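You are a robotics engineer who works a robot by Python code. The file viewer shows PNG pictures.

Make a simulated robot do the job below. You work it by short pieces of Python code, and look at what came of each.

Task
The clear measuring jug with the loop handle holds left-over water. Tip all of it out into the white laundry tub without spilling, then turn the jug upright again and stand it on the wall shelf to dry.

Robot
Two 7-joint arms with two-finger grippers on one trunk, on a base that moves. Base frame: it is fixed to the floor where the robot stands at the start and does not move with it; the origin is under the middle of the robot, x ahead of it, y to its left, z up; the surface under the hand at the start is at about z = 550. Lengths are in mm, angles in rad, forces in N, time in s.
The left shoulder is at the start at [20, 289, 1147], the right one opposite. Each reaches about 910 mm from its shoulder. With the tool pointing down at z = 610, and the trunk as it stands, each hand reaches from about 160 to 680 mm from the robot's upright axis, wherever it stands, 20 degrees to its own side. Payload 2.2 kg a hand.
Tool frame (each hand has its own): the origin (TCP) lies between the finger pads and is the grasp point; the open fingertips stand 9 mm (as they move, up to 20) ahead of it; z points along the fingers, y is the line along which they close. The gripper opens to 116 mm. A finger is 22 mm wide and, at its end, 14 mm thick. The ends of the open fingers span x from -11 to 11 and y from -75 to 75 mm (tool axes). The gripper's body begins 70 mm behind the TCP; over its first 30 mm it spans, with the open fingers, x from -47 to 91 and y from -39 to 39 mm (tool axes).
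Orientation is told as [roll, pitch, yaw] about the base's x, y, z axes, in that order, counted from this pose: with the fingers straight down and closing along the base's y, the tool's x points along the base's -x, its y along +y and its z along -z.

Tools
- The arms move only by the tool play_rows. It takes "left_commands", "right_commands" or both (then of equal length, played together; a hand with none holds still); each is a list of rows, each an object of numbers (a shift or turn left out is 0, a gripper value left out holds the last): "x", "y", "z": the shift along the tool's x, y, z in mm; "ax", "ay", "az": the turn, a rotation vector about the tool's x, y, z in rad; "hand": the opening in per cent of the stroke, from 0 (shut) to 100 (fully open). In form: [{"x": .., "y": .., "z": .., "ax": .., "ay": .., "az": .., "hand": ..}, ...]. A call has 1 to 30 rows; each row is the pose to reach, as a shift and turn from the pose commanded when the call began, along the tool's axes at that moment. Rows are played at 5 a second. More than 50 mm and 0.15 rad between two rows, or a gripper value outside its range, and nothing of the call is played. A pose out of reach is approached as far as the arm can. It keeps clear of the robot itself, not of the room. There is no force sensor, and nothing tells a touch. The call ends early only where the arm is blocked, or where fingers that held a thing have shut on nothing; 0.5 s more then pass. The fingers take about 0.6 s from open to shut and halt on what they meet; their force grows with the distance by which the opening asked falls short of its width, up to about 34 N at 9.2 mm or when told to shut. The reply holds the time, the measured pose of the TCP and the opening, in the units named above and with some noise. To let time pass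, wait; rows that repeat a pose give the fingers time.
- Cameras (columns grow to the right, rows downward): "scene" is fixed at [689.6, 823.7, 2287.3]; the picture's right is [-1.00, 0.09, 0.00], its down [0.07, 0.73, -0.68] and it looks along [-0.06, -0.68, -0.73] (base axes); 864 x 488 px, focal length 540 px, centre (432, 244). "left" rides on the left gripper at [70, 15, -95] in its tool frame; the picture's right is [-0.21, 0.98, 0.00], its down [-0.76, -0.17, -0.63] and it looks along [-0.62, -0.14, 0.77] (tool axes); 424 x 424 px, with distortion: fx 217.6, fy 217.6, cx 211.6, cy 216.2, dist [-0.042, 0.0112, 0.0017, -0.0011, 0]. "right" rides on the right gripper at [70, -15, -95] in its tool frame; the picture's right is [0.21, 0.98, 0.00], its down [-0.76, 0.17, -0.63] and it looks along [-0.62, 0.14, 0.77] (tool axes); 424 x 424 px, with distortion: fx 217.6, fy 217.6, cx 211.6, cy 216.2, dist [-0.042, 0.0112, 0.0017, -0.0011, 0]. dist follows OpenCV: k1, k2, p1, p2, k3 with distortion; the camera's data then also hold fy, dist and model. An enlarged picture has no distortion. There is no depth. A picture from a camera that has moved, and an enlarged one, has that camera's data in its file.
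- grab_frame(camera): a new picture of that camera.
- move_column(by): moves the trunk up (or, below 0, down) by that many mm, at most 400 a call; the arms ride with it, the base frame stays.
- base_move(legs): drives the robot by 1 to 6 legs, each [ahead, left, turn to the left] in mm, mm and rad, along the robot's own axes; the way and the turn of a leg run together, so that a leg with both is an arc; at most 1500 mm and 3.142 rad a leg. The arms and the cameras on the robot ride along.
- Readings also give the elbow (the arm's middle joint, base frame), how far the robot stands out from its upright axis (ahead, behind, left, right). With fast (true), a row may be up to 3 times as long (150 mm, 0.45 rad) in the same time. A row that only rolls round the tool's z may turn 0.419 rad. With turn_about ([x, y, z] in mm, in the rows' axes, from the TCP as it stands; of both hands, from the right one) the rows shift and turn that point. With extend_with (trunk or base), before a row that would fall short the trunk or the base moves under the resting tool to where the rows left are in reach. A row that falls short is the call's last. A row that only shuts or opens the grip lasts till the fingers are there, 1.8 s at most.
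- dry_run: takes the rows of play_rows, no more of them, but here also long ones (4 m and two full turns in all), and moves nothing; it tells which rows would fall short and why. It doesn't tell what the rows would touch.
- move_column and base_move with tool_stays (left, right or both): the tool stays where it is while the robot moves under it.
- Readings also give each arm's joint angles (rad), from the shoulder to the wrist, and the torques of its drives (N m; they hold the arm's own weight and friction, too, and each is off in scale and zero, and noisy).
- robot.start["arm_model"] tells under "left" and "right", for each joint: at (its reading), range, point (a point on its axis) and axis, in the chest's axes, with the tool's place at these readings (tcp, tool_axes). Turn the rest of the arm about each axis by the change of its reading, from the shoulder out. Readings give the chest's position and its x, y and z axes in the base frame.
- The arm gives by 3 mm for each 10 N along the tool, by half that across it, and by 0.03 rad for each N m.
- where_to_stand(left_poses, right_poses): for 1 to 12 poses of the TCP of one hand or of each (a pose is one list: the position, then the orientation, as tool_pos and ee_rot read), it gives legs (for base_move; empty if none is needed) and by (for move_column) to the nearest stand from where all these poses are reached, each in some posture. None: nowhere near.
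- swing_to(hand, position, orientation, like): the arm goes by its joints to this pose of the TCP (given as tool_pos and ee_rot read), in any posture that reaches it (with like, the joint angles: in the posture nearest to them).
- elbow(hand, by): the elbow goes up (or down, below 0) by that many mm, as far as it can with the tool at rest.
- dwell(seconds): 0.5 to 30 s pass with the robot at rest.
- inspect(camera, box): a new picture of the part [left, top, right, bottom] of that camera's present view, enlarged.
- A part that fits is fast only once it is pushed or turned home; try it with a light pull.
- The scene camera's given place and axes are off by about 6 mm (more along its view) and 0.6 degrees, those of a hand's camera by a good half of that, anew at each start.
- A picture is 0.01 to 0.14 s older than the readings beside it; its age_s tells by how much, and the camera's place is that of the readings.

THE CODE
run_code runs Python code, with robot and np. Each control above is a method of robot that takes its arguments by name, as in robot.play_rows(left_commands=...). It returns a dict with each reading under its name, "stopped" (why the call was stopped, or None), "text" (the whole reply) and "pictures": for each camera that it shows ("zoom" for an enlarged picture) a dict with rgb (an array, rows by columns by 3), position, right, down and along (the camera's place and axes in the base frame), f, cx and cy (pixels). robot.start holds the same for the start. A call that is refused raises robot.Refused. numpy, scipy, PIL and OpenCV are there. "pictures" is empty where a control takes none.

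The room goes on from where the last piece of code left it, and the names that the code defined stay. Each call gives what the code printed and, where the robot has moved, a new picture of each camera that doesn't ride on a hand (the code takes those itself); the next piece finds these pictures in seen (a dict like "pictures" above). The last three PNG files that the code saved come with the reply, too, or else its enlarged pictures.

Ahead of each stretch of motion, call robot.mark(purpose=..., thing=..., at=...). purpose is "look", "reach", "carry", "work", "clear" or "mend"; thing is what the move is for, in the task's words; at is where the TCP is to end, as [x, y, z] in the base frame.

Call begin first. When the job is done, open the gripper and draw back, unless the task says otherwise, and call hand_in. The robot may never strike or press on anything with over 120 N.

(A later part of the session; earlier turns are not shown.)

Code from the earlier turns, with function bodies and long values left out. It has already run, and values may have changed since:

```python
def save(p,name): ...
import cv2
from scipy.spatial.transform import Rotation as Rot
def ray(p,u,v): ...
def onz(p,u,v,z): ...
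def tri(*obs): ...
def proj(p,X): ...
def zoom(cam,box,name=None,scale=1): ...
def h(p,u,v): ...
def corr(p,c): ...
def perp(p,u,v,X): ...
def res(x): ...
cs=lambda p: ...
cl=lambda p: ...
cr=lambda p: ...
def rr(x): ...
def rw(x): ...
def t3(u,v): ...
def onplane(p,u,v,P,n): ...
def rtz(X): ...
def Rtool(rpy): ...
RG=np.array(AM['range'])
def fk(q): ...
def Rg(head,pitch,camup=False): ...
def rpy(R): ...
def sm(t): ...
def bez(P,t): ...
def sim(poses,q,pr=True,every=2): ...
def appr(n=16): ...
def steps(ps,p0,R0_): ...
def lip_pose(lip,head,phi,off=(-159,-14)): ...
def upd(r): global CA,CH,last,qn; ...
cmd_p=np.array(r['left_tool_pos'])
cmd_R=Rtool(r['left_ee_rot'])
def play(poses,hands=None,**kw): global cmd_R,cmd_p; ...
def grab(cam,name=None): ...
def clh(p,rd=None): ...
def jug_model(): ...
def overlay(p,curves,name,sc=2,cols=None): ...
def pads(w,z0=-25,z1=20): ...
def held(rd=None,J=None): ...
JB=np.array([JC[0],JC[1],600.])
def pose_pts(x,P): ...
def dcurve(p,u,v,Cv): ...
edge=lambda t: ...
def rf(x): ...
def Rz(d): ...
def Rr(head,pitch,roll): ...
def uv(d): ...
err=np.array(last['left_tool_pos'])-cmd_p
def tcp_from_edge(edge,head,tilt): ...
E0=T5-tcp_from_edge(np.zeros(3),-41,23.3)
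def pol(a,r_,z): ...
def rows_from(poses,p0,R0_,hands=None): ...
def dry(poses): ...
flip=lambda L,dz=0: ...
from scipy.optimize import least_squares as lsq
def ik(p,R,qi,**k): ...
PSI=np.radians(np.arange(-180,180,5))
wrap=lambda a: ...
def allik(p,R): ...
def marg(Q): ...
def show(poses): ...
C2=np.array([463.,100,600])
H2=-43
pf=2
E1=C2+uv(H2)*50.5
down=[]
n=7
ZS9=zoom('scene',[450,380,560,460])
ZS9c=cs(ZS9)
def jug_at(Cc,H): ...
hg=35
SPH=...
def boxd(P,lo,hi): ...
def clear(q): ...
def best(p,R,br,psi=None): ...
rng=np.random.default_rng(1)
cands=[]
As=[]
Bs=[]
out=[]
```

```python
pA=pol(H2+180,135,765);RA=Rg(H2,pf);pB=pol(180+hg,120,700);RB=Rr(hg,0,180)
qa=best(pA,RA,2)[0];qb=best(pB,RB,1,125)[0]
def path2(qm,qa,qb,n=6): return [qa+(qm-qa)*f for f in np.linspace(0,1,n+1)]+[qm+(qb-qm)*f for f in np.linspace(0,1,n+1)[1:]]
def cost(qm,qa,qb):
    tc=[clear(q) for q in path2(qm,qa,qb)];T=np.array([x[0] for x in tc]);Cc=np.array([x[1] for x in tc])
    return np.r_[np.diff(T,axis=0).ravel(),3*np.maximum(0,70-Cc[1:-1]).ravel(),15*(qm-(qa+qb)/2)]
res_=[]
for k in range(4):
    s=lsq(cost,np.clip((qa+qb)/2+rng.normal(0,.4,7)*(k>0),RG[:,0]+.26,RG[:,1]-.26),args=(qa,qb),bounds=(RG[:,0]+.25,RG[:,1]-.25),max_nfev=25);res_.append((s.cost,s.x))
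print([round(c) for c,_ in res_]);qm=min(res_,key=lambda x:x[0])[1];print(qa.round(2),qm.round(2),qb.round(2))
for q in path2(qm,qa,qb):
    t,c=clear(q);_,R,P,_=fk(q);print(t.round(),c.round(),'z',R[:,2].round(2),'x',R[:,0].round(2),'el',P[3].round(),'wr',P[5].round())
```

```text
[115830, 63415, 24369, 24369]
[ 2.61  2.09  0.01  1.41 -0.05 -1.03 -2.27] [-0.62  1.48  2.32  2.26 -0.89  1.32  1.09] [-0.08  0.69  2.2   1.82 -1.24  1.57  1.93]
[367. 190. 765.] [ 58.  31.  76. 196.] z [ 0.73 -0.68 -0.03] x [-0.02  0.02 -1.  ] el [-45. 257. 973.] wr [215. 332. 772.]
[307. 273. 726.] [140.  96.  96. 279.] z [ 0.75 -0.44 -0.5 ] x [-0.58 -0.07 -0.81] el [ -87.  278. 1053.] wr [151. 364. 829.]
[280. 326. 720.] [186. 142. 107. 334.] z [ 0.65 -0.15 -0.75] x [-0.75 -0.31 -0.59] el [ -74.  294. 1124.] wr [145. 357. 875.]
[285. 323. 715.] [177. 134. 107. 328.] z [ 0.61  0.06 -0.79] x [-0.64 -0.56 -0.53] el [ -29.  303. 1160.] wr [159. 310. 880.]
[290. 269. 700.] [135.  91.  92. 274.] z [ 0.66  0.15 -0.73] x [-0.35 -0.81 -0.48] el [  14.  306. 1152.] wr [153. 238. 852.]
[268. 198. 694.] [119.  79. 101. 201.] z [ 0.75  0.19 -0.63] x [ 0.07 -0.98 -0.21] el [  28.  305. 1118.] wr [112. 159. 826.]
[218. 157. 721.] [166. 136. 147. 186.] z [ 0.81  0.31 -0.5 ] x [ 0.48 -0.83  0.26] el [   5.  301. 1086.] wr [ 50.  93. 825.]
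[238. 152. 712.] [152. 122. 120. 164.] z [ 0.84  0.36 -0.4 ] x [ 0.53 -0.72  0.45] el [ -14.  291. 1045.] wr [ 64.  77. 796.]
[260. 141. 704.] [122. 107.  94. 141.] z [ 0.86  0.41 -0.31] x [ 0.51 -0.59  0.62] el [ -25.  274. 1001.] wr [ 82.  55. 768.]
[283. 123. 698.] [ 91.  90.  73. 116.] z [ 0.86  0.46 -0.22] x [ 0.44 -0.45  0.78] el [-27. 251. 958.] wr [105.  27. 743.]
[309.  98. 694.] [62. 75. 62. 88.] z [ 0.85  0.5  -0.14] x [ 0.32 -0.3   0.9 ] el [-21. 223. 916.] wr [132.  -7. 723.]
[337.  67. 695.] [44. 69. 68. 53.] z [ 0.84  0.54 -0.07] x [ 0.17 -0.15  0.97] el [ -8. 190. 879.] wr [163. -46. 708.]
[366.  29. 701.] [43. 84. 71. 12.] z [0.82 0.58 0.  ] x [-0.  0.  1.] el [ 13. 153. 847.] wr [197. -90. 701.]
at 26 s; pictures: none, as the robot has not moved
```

```python
err=np.array(last['left_tool_pos'])-cmd_p
p0=cmd_p.copy();pA=pol(H2+182,138,780)-err;RA=Rg(H2+4,10)
pp=[(p0,cmd_R)]+[(bez([p0,p0-uv(H2)*50+[0,0,22],pA],s),Rg(H2+4*s*s,pf+(10-pf)*s)) for s in(.12,.35,.62,.86,1)]
print(steps(pp,cmd_p,cmd_R),dry(pp));show(pp)
robot.mark(purpose='mend',thing='clear measuring jug',at=[float(v) for v in pA])
r=play(pp,[45]+[None]*5)
pB=pol(206,118,700);RB=Rr(29,0,180)
qa=qn.copy();qb=best(pB,RB,1,120)[0]
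s=lsq(cost,qm,args=(qa,qb),bounds=(RG[:,0]+.25,RG[:,1]-.25),max_nfev=40);qm=s.x;print(s.cost,qa.round(2),qm.round(2),qb.round(2))
for q in path2(qm,qa,qb):
    t,c=clear(q);_,R,P,_=fk(q);print(t.round(),c.round(),'z',R[:,2].round(2),'el',P[3].round(),'wr',P[5].round())
ZS10=zoom('scene',[450,380,560,460]);ZS10c=cs(ZS10);overlay(ZS10c,jug_at(C2,H2),'o2.png')
L7=grab('left');rd7=last;L7c=clh(L7);J=jug_at(C2,H2);overlay(L7c,[J[0],J[2][:-1],J[3][:-1]],'o1.png')
```

```text
(np.float64(25.2), 0.042) every row is in reach
[408 154 710]      +...........+++++####++................++### | ++++################++.................++### | .........................++++++++........... | ............................+++++...........
[400 161 716]      ............+++++####+................+++### | ++++################++................+++### | .......................++++++++++........... | ............................+++++...........
[386 174 728]      ............++++####+................+++#### | +++################++................+++#### | .....................++++#####+++........... | ...........................++#+++...........
[372 185 747]      ............++++##+.................+++##### | +++###############+.................+++##### | ...................+##########+++........... | ...................++......+##+++...........
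[363 191 766]      ............++++#+.................+++###### | +++##############+.................+++###### | .................+############+++........... | .................+#++.....++##+++...........
[359 193 779]      .............++++.................++++###### | ++##############+.................++++###### | ................+#############+++........... | ................+##++.....+###+++...........
time: 27.9
left_tool_pos: [357.7, 189.0, 781.7]
left_ee_rot: [-0.013, -1.395, -0.672]
left_width: 50.4
left_joint angles: [2.417, 2.187, 0.321, 1.604, -0.365, -0.85, -1.997]
left_joint torques: [3.07, -13.43, 8.87, 5.02, 1.03, -0.68, -0.15]
left_elbow: [-89.2, 240.6, 976.1]
left joints allow a turn about the tool's z of: [1.396, -5.76]
trunk travel left (down, up): [-290.0, 200.0]
robot x, y, heading: [-0.5, -348.4, -0.001]
stands out: [456.0, 276.0, 732.0, 448.0]
chest position: [1.1, -348.6, 1146.1]
chest axes: [[1.0, -0.0024, -0.0019], [0.0024, 1.0, -0.0021], [0.0019, 0.0021, 1.0]]
err [-1.6 -3.9  2.8] [ 0.004  0.001 -0.002]
20442.220746435167 [ 2.42  2.19  0.32  1.6  -0.36 -0.85 -2.  ] [-0.41  1.54  2.04  2.26 -1.03  1.33 -0.21] [-0.23  0.71  2.36  1.84 -1.34  1.37  1.98]
[355. 191. 782.] [ 73.  46. 116. 196.] z [ 0.76 -0.62 -0.17] el [-93. 244. 974.] wr [196. 321. 818.]
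[303. 277. 756.] [146. 103. 134. 283.] z [ 0.77 -0.33 -0.55] el [-122.  268. 1062.] wr [144. 346. 869.]
[284. 325. 758.] [188. 145. 145. 333.] z [ 0.7  -0.06 -0.71] el [-102.  287. 1137.] wr [137. 337. 905.]
[291. 320. 757.] [177. 134. 136. 320.] z [ 0.7   0.1  -0.71] el [ -53.  299. 1176.] wr [146. 298. 904.]
[294. 268. 741.] [136.  92. 122. 267.] z [ 0.75  0.14 -0.65] el [  -3.  305. 1174.] wr [138. 238. 875.]
[269. 200. 728.] [118.  86. 126. 211.] z [ 0.82  0.14 -0.55] el [  24.  307. 1143.] wr [ 98. 170. 843.]
[216. 152. 738.] [154. 137. 168. 195.] z [ 0.86  0.22 -0.45] el [  16.  304. 1103.] wr [ 36. 105. 832.]
[243. 132. 726.] [126. 114. 133. 174.] z [ 0.9   0.23 -0.36] el [1.000e+00 2.960e+02 1.058e+03] wr [ 55.  84. 800.]
[269. 114. 717.] [104.  95. 100. 148.] z [ 0.93  0.26 -0.27] el [ -12.  280. 1013.] wr [ 76.  60. 772.]
[294.  97. 711.] [ 86.  80.  74. 106.] z [ 0.94  0.3  -0.18] el [-20. 259. 969.] wr [100.  34. 749.]
[318.  80. 707.] [65. 71. 63. 76.] z [ 0.93  0.36 -0.11] el [-26. 232. 929.] wr [125.   6. 729.]
[339.  63. 704.] [48. 66. 70. 54.] z [ 0.91  0.42 -0.04] el [-28. 199. 891.] wr [151. -24. 713.]
[359.  47. 701.] [40. 69. 76. 31.] z [0.87 0.49 0.  ] el [-27. 162. 859.] wr [177. -55. 701.]
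at 28 s; pictures: scene, o2.png, o1.png
```

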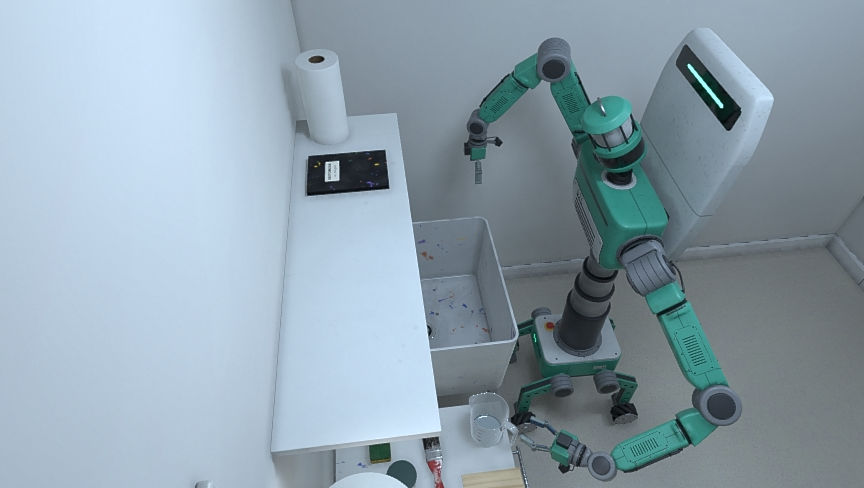

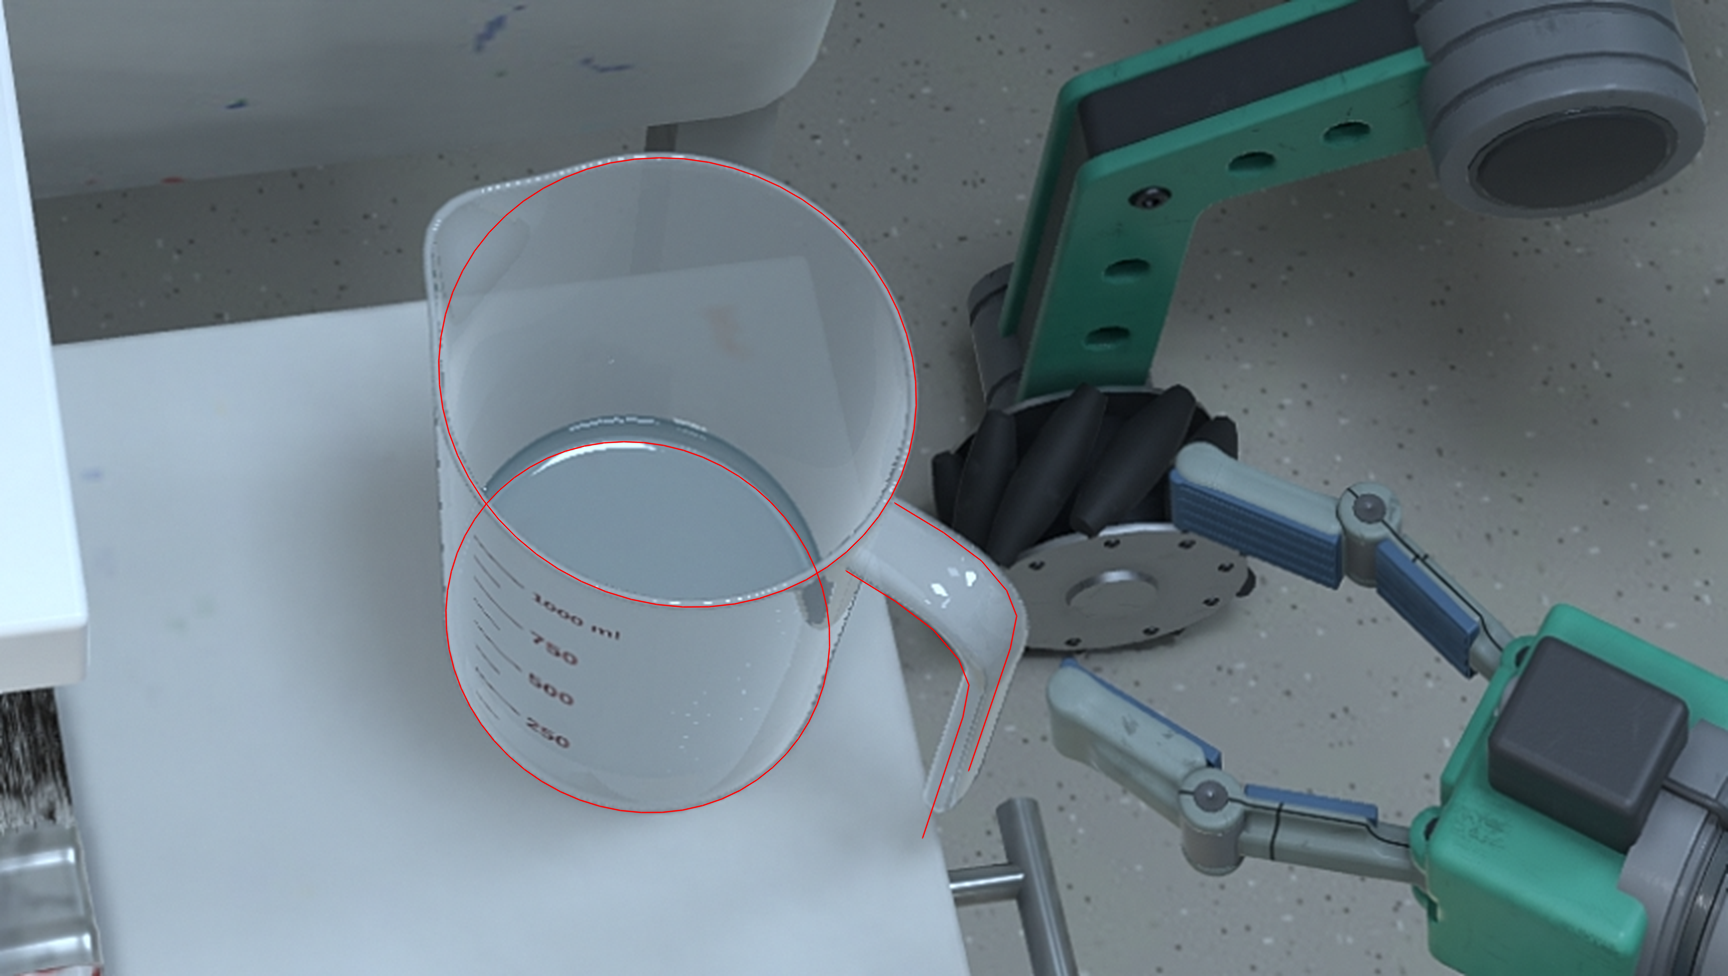

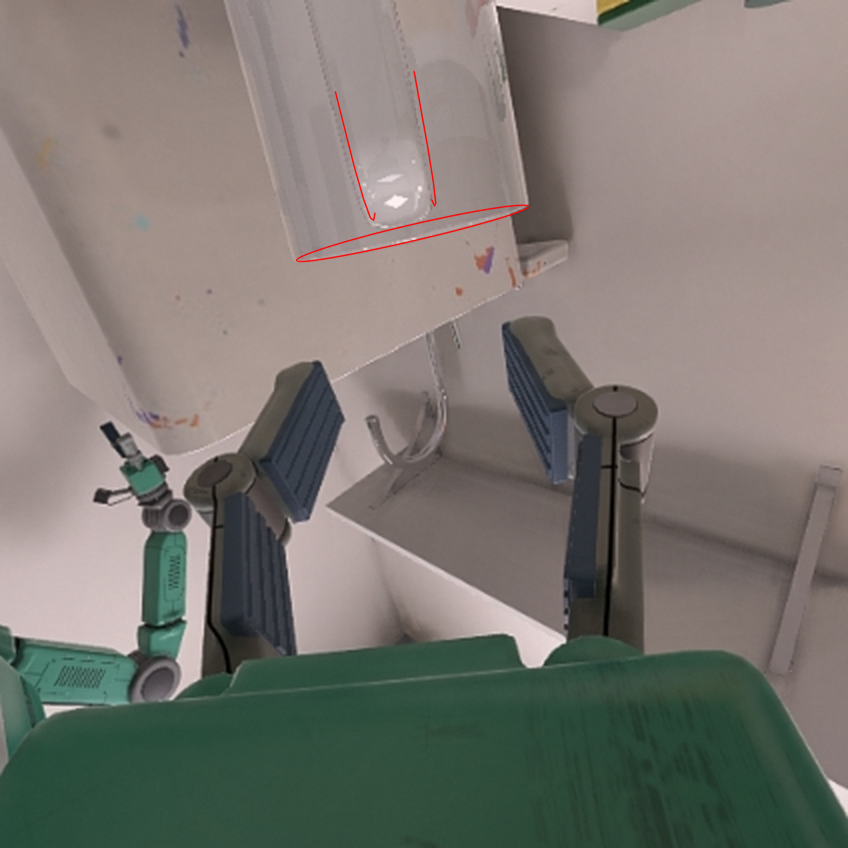

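```python
tM,RM,_,_=fk(qm)
robot.mark(purpose='reach',thing='clear measuring jug',at=[461.,98.,678.])
def swing(p,R,like):
    global cmd_p,cmd_R
    R=Rot.from_matrix(R).as_matrix()
    r=robot.swing_to(hand='left',position=[float(v) for v in p],orientation=[float(v) for v in rpy(R)],like=[float(v) for v in like]);upd(r)
    print('\n'.join(l for l in r['text'].split('\n') if not l.startswith('right_')))
    cmd_p=np.array(p,float);cmd_R=R
    return r
print(np.abs(Rtool(rpy(RB))-RB).max())
r=swing(tM,RM,qm)
ok=(not r['stopped']) and np.abs(qn-qm).max()<.25
cm=np.min([clear(qn+(qb-qn)*f)[1] for f in np.linspace(0,1,13)],0);print(ok,cm)
if ok and cm.min()>25 and np.abs(Rtool(rpy(RB))-RB).max()<1e-3:
    r=swing(pB,RB,qb);rd8=last
    L8=grab('left');L8c=clh(L8);overlay(L8c,jug_at(C2,H2),'o1.png')
    ZS11=zoom('scene',[440,340,600,470],'zs11.png')
```

```text
1.6653345369377348e-16
time: 33.8
left_tool_pos: [215.7, 151.1, 739.2]
left_ee_rot: [-0.777, -0.878, 1.158]
left_width: 50.4
left_joint angles: [-0.073, 1.553, 1.691, 2.269, -1.042, 1.342, -0.197]
left_joint torques: [2.41, 16.05, 2.24, 5.42, -0.67, 0.83, -0.09]
left_elbow: [22.3, 300.6, 1107.9]
trunk travel left (down, up): [-290.0, 200.0]
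robot x, y, heading: [-0.5, -348.3, -0.001]
stands out: [456.0, 276.0, 725.0, 448.0]
chest position: [3.0, -349.4, 1145.3]
chest axes: [[1.0, -0.0022, -0.0019], [0.0022, 1.0, -0.0019], [0.0019, 0.0019, 1.0]]
False [39.54858668 68.96769951 63.77955192 30.32009892]
at 34 s; pictures: scene
```

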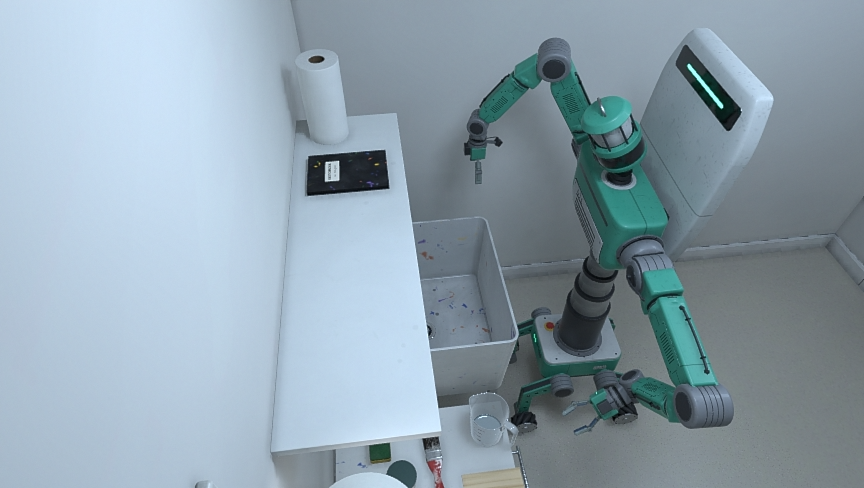

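```python
for psi in(105,135):
    qq=best(pB,RB,1,psi)[0];print(psi,np.min([clear(qn+(qq-qn)*f)[1] for f in np.linspace(0,1,13)],0).round())
r=swing(pB,RB,qb);rd8=last
L8=grab('left');L8c=clh(L8);overlay(L8c,jug_at(C2,H2),'o1.png')
ZS11=zoom('scene',[440,340,600,470],'zs11.png')
Rb=Rr(hg,0,180)
aft=[(pol(215,85,680),Rb),(pol(215,3,678),Rb),(np.array([465,105,800]),Rr(25,0,180)),(np.array([490,85,990]),Rr(10,0,180)),(np.array([540,-180,990]),Rr(0,0,180)),(np.array([550,-230,975]),Rr(0,0,240)),(np.array([550,-250,965]),Rr(0,0,300)),(np.array([550,-220,1000]),Rr(0,0,210)),(np.array([555,-120,1200]),Rr(0,0,180)),(np.array([555,-50,1470]),Rr(0,0,180)),(np.array([770,-30,1440]),Rr(0,0,180))]
print(dry(aft));show(aft)
```

```text
105 [41. 65. 62. 31.]
135 [40. 69. 68. 19.]
time: 37.1
left_tool_pos: [355.1, 48.3, 701.4]
left_ee_rot: [0.58, 1.567, -2.054]
left_width: 50.4
left_joint angles: [-0.188, 0.771, 2.274, 1.861, -1.295, 1.443, 2.005]
left_joint torques: [4.39, 9.08, 4.73, 7.9, -0.98, 0.37, -0.09]
left_elbow: [-13.1, 172.5, 868.8]
trunk travel left (down, up): [-289.0, 201.0]
robot x, y, heading: [-0.5, -348.3, -0.001]
stands out: [456.0, 276.0, 609.0, 448.0]
chest position: [1.7, -350.5, 1144.2]
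chest axes: [[1.0, -0.0022, -0.0022], [0.0022, 1.0, -0.0009], [0.0022, 0.0009, 1.0]]
every row is in reach
[393  51 680]      ...++++++...............+++#######++........ | ...++++++...............+++#######++........ | ............................................ | ............................................
[461  98 678]      +++#####+++.......+++###########++.......... | +++##+++.....++++++++###########++.......... | ............................................ | ............................................
[465 105 800]      +##+++.........+++###########+.............. | +##++++....+++++++###########+.............. | ................................+++......... | ................................+++.........
[490  85 990]      ...........++++++++++++++++................. | ++++++....+++++++++++++++++................. | ............................................ | ............................................
[ 540 -180  990]   .......+++..............+++++########+++.... | ...........++########################+++.... | ............................................ | ............................................
[ 550 -230  975]   .........++++............++++###++......++.. | .........++############################+++.. | ............................................ | ............................................
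[ 550 -250  965]   ..........+++............++++###########+++. | ..........++############################+++. | ............................................ | ............................................
[ 550 -220 1000]   ........++++..............++++########+++... | ........+++###########################+++... | ............................................ | ............................................
[ 555 -120 1200]   ............................................ | ....++...++++++++++++++++++++++++++......... | ............................................ | ..................++++++....................
[ 555  -50 1470]   ....................+++##########++......... | ....................+++##########++......... | ...................++#######++.............. | ...................++#######++..............
[ 770  -30 1440]   +++#####+..########################++....... | +++######.#########################++....... | ............................................ | ............................................
at 37 s; pictures: scene, o1.png, zs11.png
```

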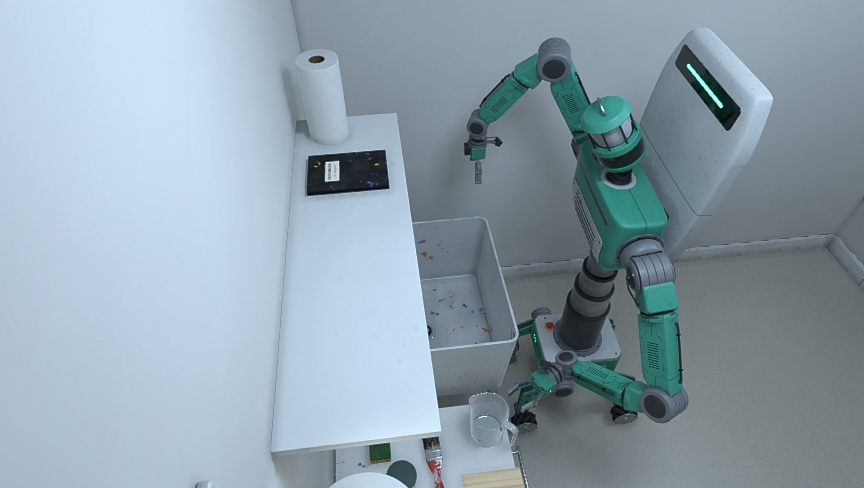

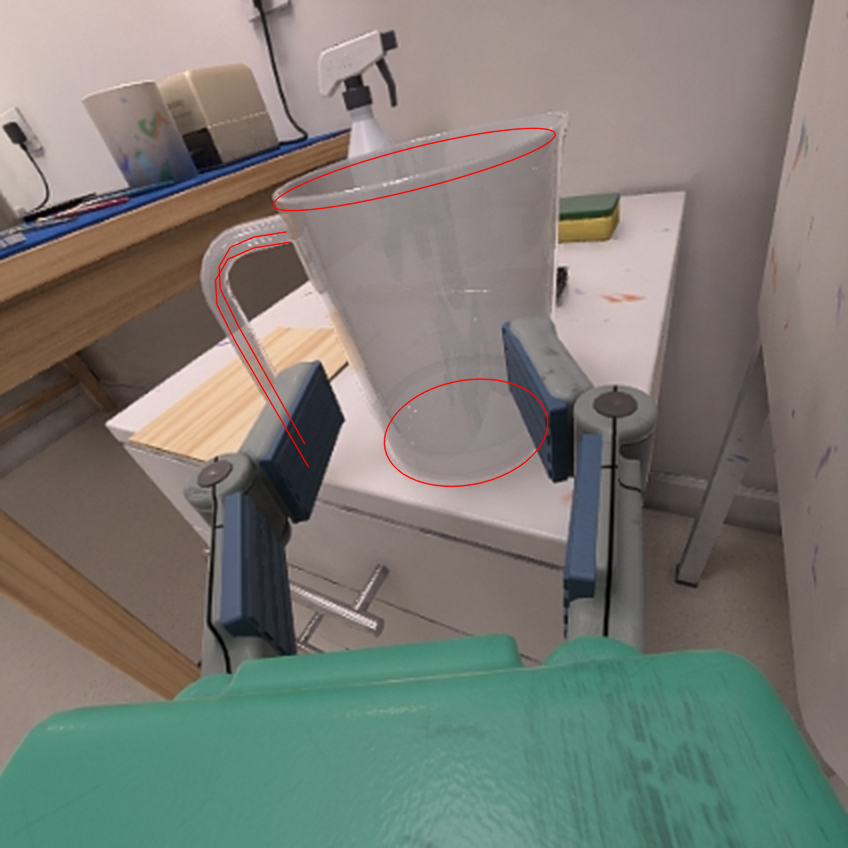

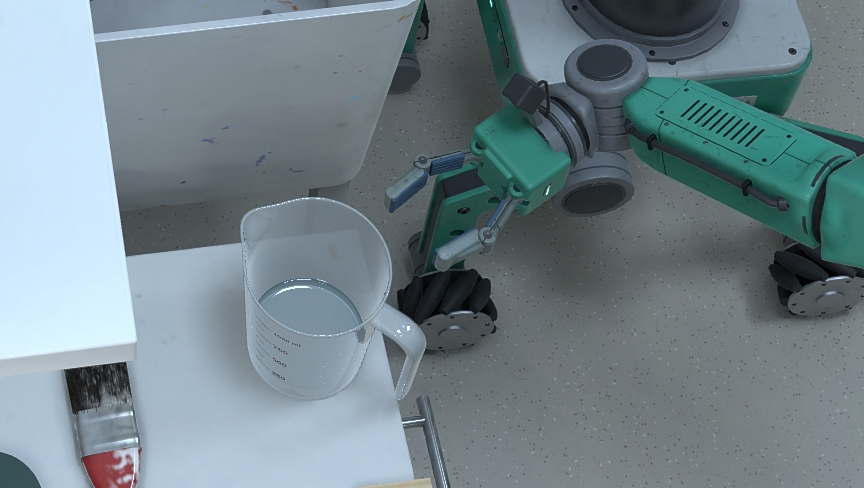

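```python
ZN=zoom('left',[0,20,160,140],'zn.png',2)
err=np.array(last['left_tool_pos'])-cmd_p;print(err)
C2=np.array([463.5,99.5,600]);off=Rb[:,1]*1.0-err
pp=[(pol(a,r_,z)+off*min(1,(i+1)/3),Rr(hd,0,180)) for i,(a,r_,z,hd) in enumerate([(207,114,697,29.7),(209,107,692,31),(211.5,98,686,32.5),(213.5,86,681,34),(215,70,677,35),(215,51,675,35),(215,32,675,35),(215,16,675,35),(215,6,675,35)])]
print(steps(pp,cmd_p,cmd_R),dry(pp))
robot.mark(purpose='reach',thing='clear measuring jug',at=[float(v) for v in pp[-1][0]])
r=play(pp,[97]+[None]*8)
L9=grab('left');overlay(clh(L9),jug_at(C2,H2)[1:2],'o1.png')
ZS12=zoom('scene',[450,380,560,460]);overlay(cs(ZS12),jug_at(C2,H2)[:2],'o2.png')
```

```text
[-1.84230254  0.02779532  1.4       ]
(np.float64(19.1), 0.026) every row is in reach
time: 39.3
left_tool_pos: [460.1, 95.7, 673.4]
left_ee_rot: [2.066, 1.567, -0.468]
left_width: 110.7
left_joint angles: [0.141, 0.731, 2.149, 1.553, -1.082, 1.415, 2.094]
left_joint torques: [9.23, 9.34, 6.0, 7.21, -0.96, 0.39, -0.11]
left_elbow: [76.5, 160.0, 863.9]
left joints allow a turn about the tool's z of: [6.283, -0.873]
trunk travel left (down, up): [-289.0, 201.0]
robot x, y, heading: [-0.5, -348.3, -0.001]
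stands out: [510.0, 276.0, 597.0, 448.0]
chest position: [2.2, -349.4, 1144.9]
chest axes: [[1.0, -0.0022, -0.0027], [0.0022, 1.0, -0.0009], [0.0027, 0.0009, 1.0]]
err [-0.9  0.5 -0.2] [-0.003  0.002 -0.003]
at 39 s; pictures: scene, zn.png, o1.png, o2.png
```

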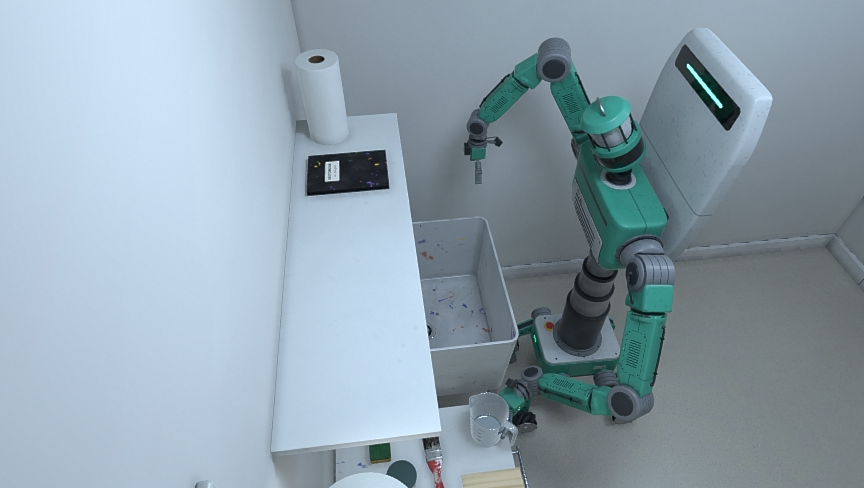

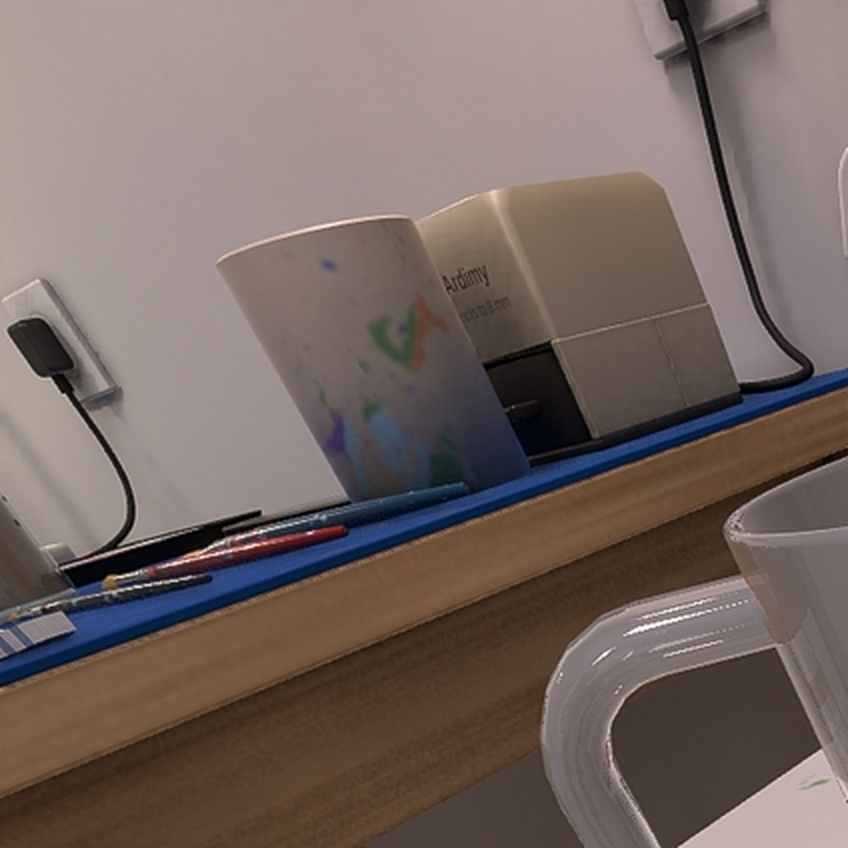

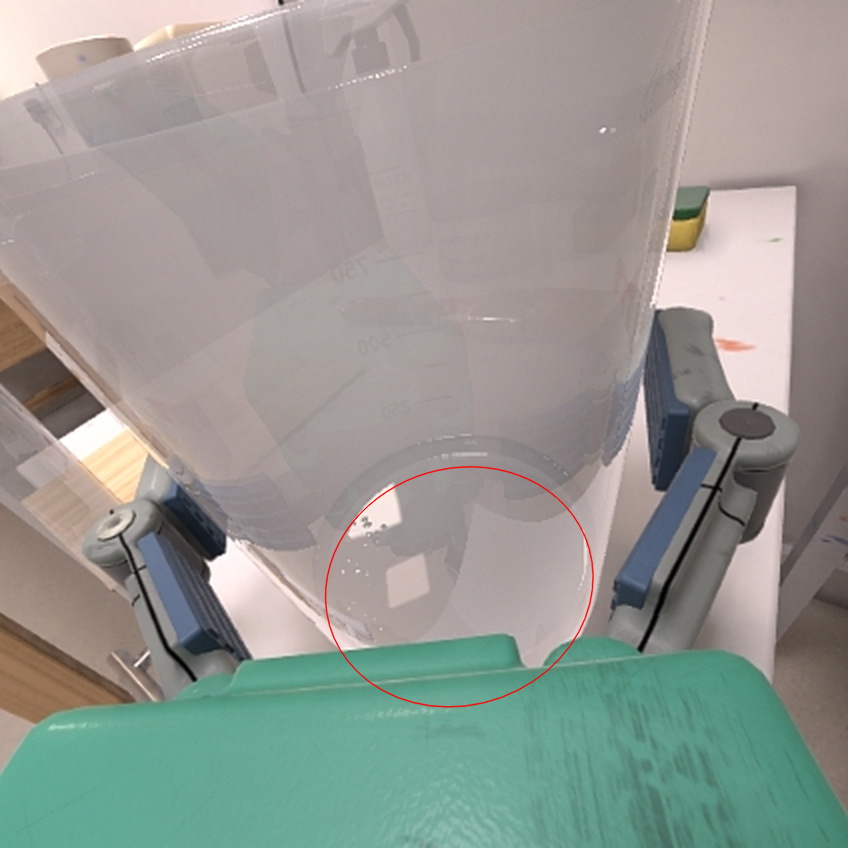

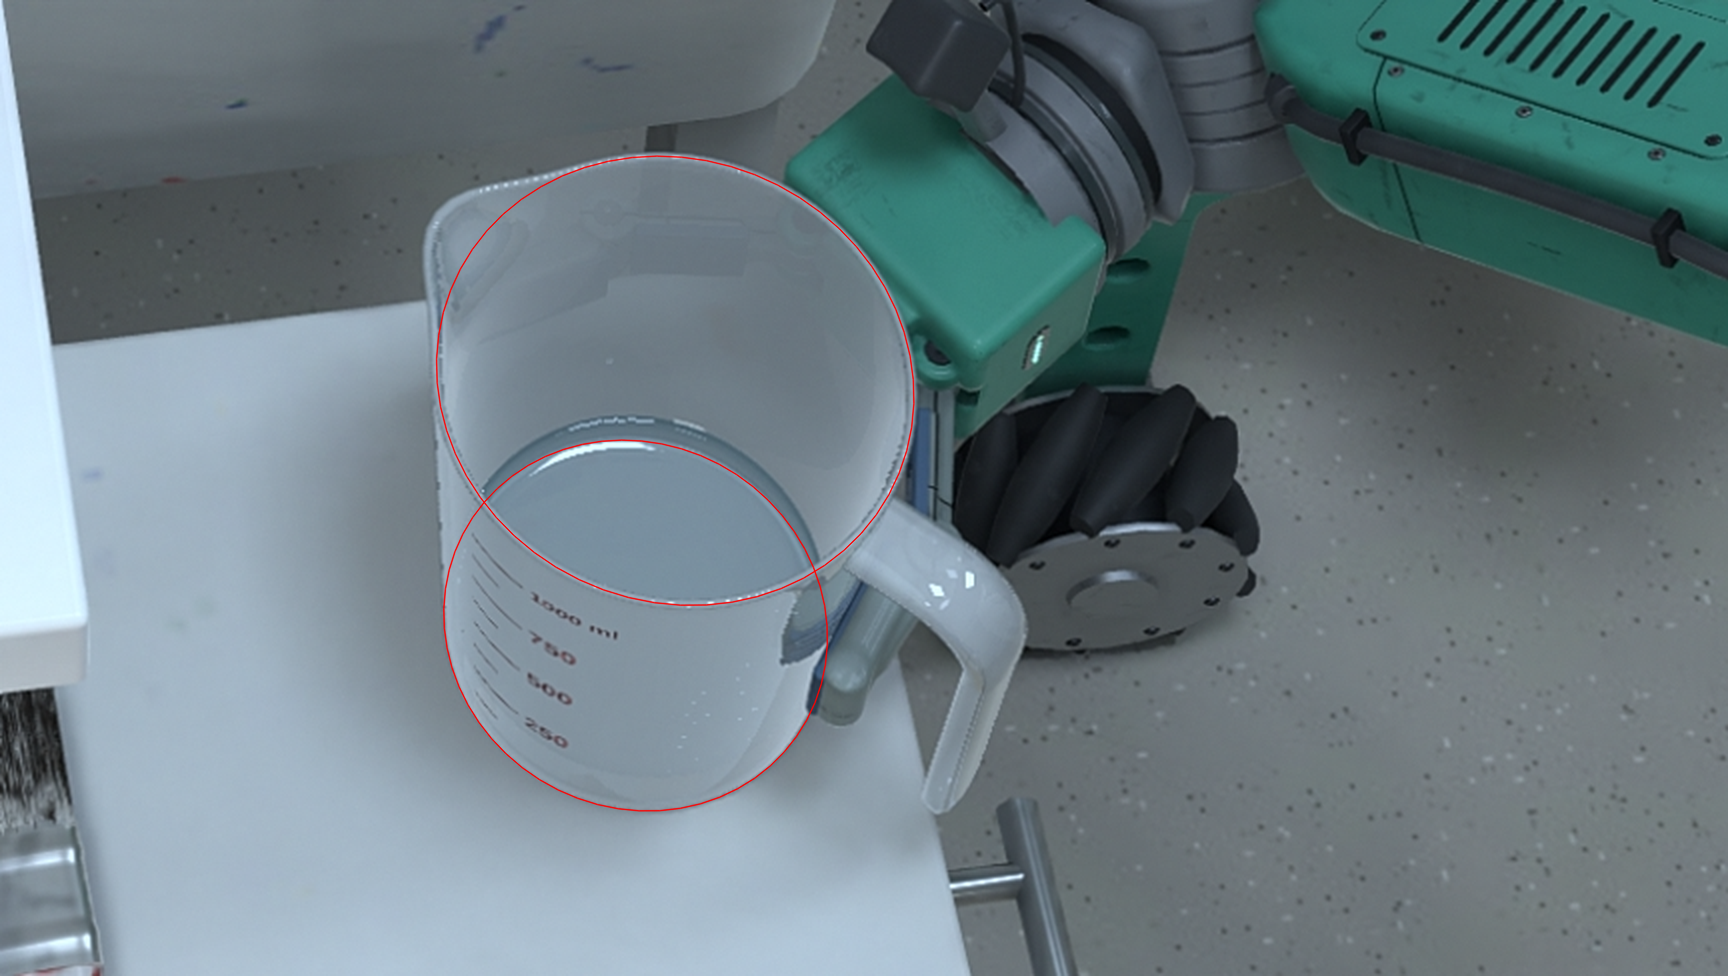

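```python
r=play([(cmd_p,cmd_R)],[0]);rd10=last
L10=grab('left','l10.png')
ZS13=zoom('scene',[450,380,560,460]);overlay(cs(ZS13),jug_at(C2,H2)[:2],'o2.png')
```

```text
time: 40.3
left_tool_pos: [460.8, 94.9, 673.6]
left_ee_rot: [0.364, 1.568, -2.172]
left_width: 106.1
left_joint angles: [0.14, 0.735, 2.147, 1.56, -1.079, 1.414, 2.091]
left_joint torques: [9.21, 9.83, 6.24, 7.38, -1.0, 0.69, -0.07]
left_elbow: [78.9, 163.2, 861.4]
left joints allow a turn about the tool's z of: [6.283, -0.873]
trunk travel left (down, up): [-289.0, 201.0]
robot x, y, heading: [-0.5, -348.3, -0.001]
stands out: [509.0, 276.0, 598.0, 448.0]
chest position: [2.4, -349.3, 1144.9]
chest axes: [[1.0, -0.0022, -0.0029], [0.0022, 1.0, -0.001], [0.0029, 0.001, 1.0]]
err [-0.2 -0.3  0. ] [-0.005 -0.003 -0.001]
at 40 s; pictures: scene, l10.png, o2.png
```

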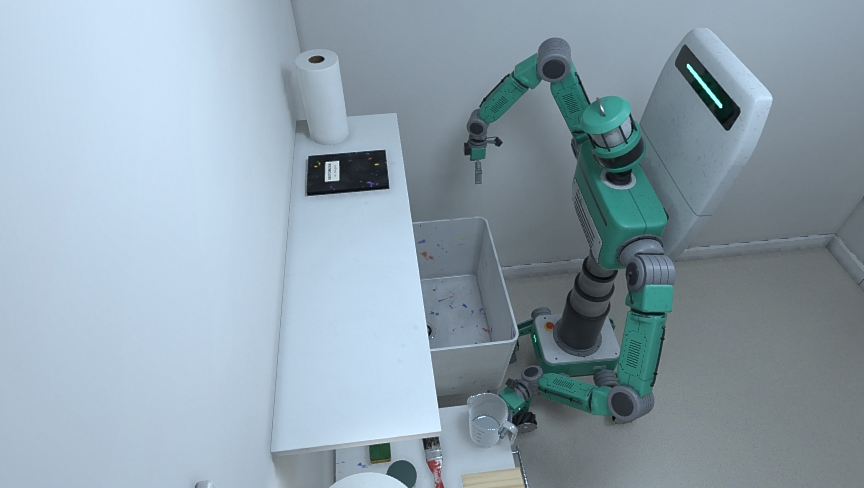

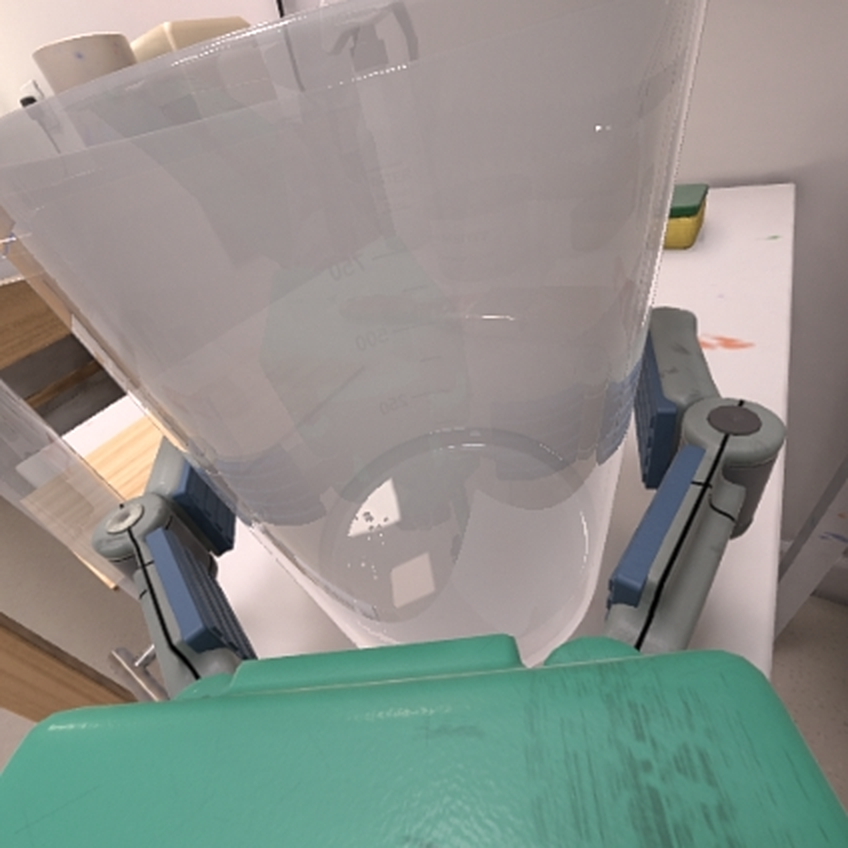

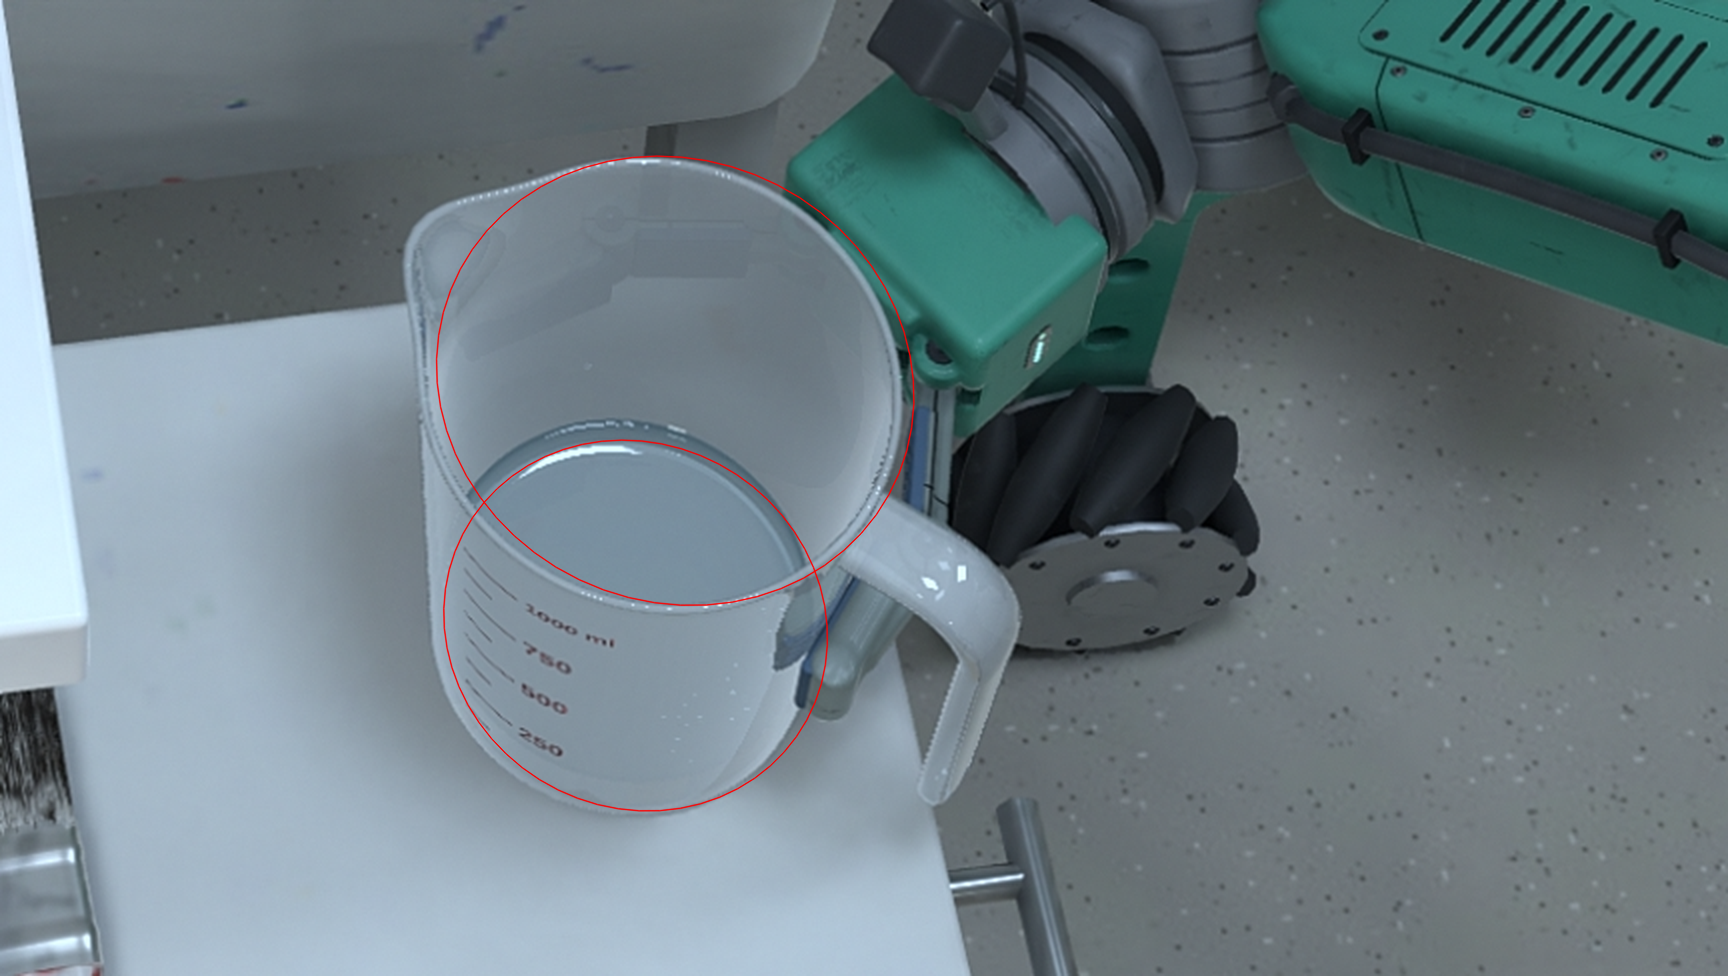

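```python
import time
time.sleep(2)
ZS14=zoom('scene',[450,380,560,460])
def shift(a,b,box):
    l,t,r_,bt=box
    A=cv2.cvtColor(a['rgb'],cv2.COLOR_RGB2GRAY)[t:bt,l:r_].astype(np.float32);B=cv2.cvtColor(b['rgb'],cv2.COLOR_RGB2GRAY)[t:bt,l:r_].astype(np.float32)
    return np.round(cv2.phaseCorrelate(A,B,cv2.createHanningWindow(A.shape[::-1],cv2.CV_32F))[0],2)
sh=shift(ZS13,ZS14,(215,260,335,400));print('creep px',sh,'closing',shift(ZS12,ZS13,(215,260,335,400)))
C3=np.array([467.5,100.8,600]);H3=-41.5
Tg=np.array(rd10['left_tool_pos']);Rgr=Rtool(rd10['left_ee_rot']);JT=[(c-Tg)@Rgr for c in jug_at(C3,H3)]
print('jug base in tool',(C3-Tg)@Rgr)
overlay(cs(ZS14),jug_at(C3,H3),'o1.png',1)
if np.abs(sh).max()<1.5:
    robot.mark(purpose='carry',thing='clear measuring jug',at=[540.,-200.,990.])
    p0=cmd_p.copy()
    r=play([(p0+[0,0,z],Rb) for z in(4,14,27,35)])
    L11=grab('left','l11.png');rd11=last
    ZS15=zoom('scene',[450,375,560,455]);overlay(cs(ZS15),held()[:2],'o2.png')
```

```text
creep px [-0.02  0.02] closing [-2.8  4.8]
jug base in tool [-73.57550944  -1.11006072   9.05936951]
time: 41.4
left_tool_pos: [461.0, 93.5, 708.6]
left_ee_rot: [1.237, 1.57, -1.297]
left_width: 106.1
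left_joint angles: [0.145, 0.796, 2.154, 1.686, -1.035, 1.447, 2.019]
left_joint torques: [10.18, 10.84, 7.14, 7.72, -1.5, 0.81, -0.14]
left_elbow: [79.7, 179.6, 878.1]
left joints allow a turn about the tool's z of: [6.283, -1.047]
trunk travel left (down, up): [-289.0, 201.0]
robot x, y, heading: [-0.5, -348.3, -0.001]
stands out: [509.0, 276.0, 615.0, 448.0]
chest position: [2.7, -349.0, 1145.4]
chest axes: [[1.0, -0.0022, -0.0032], [0.0022, 1.0, -0.0013], [0.0032, 0.0013, 1.0]]
err [-0.  -1.7  0. ] [-0.003 -0.    -0.001]
at 41 s; pictures: scene, o1.png, l11.png, o2.png
```

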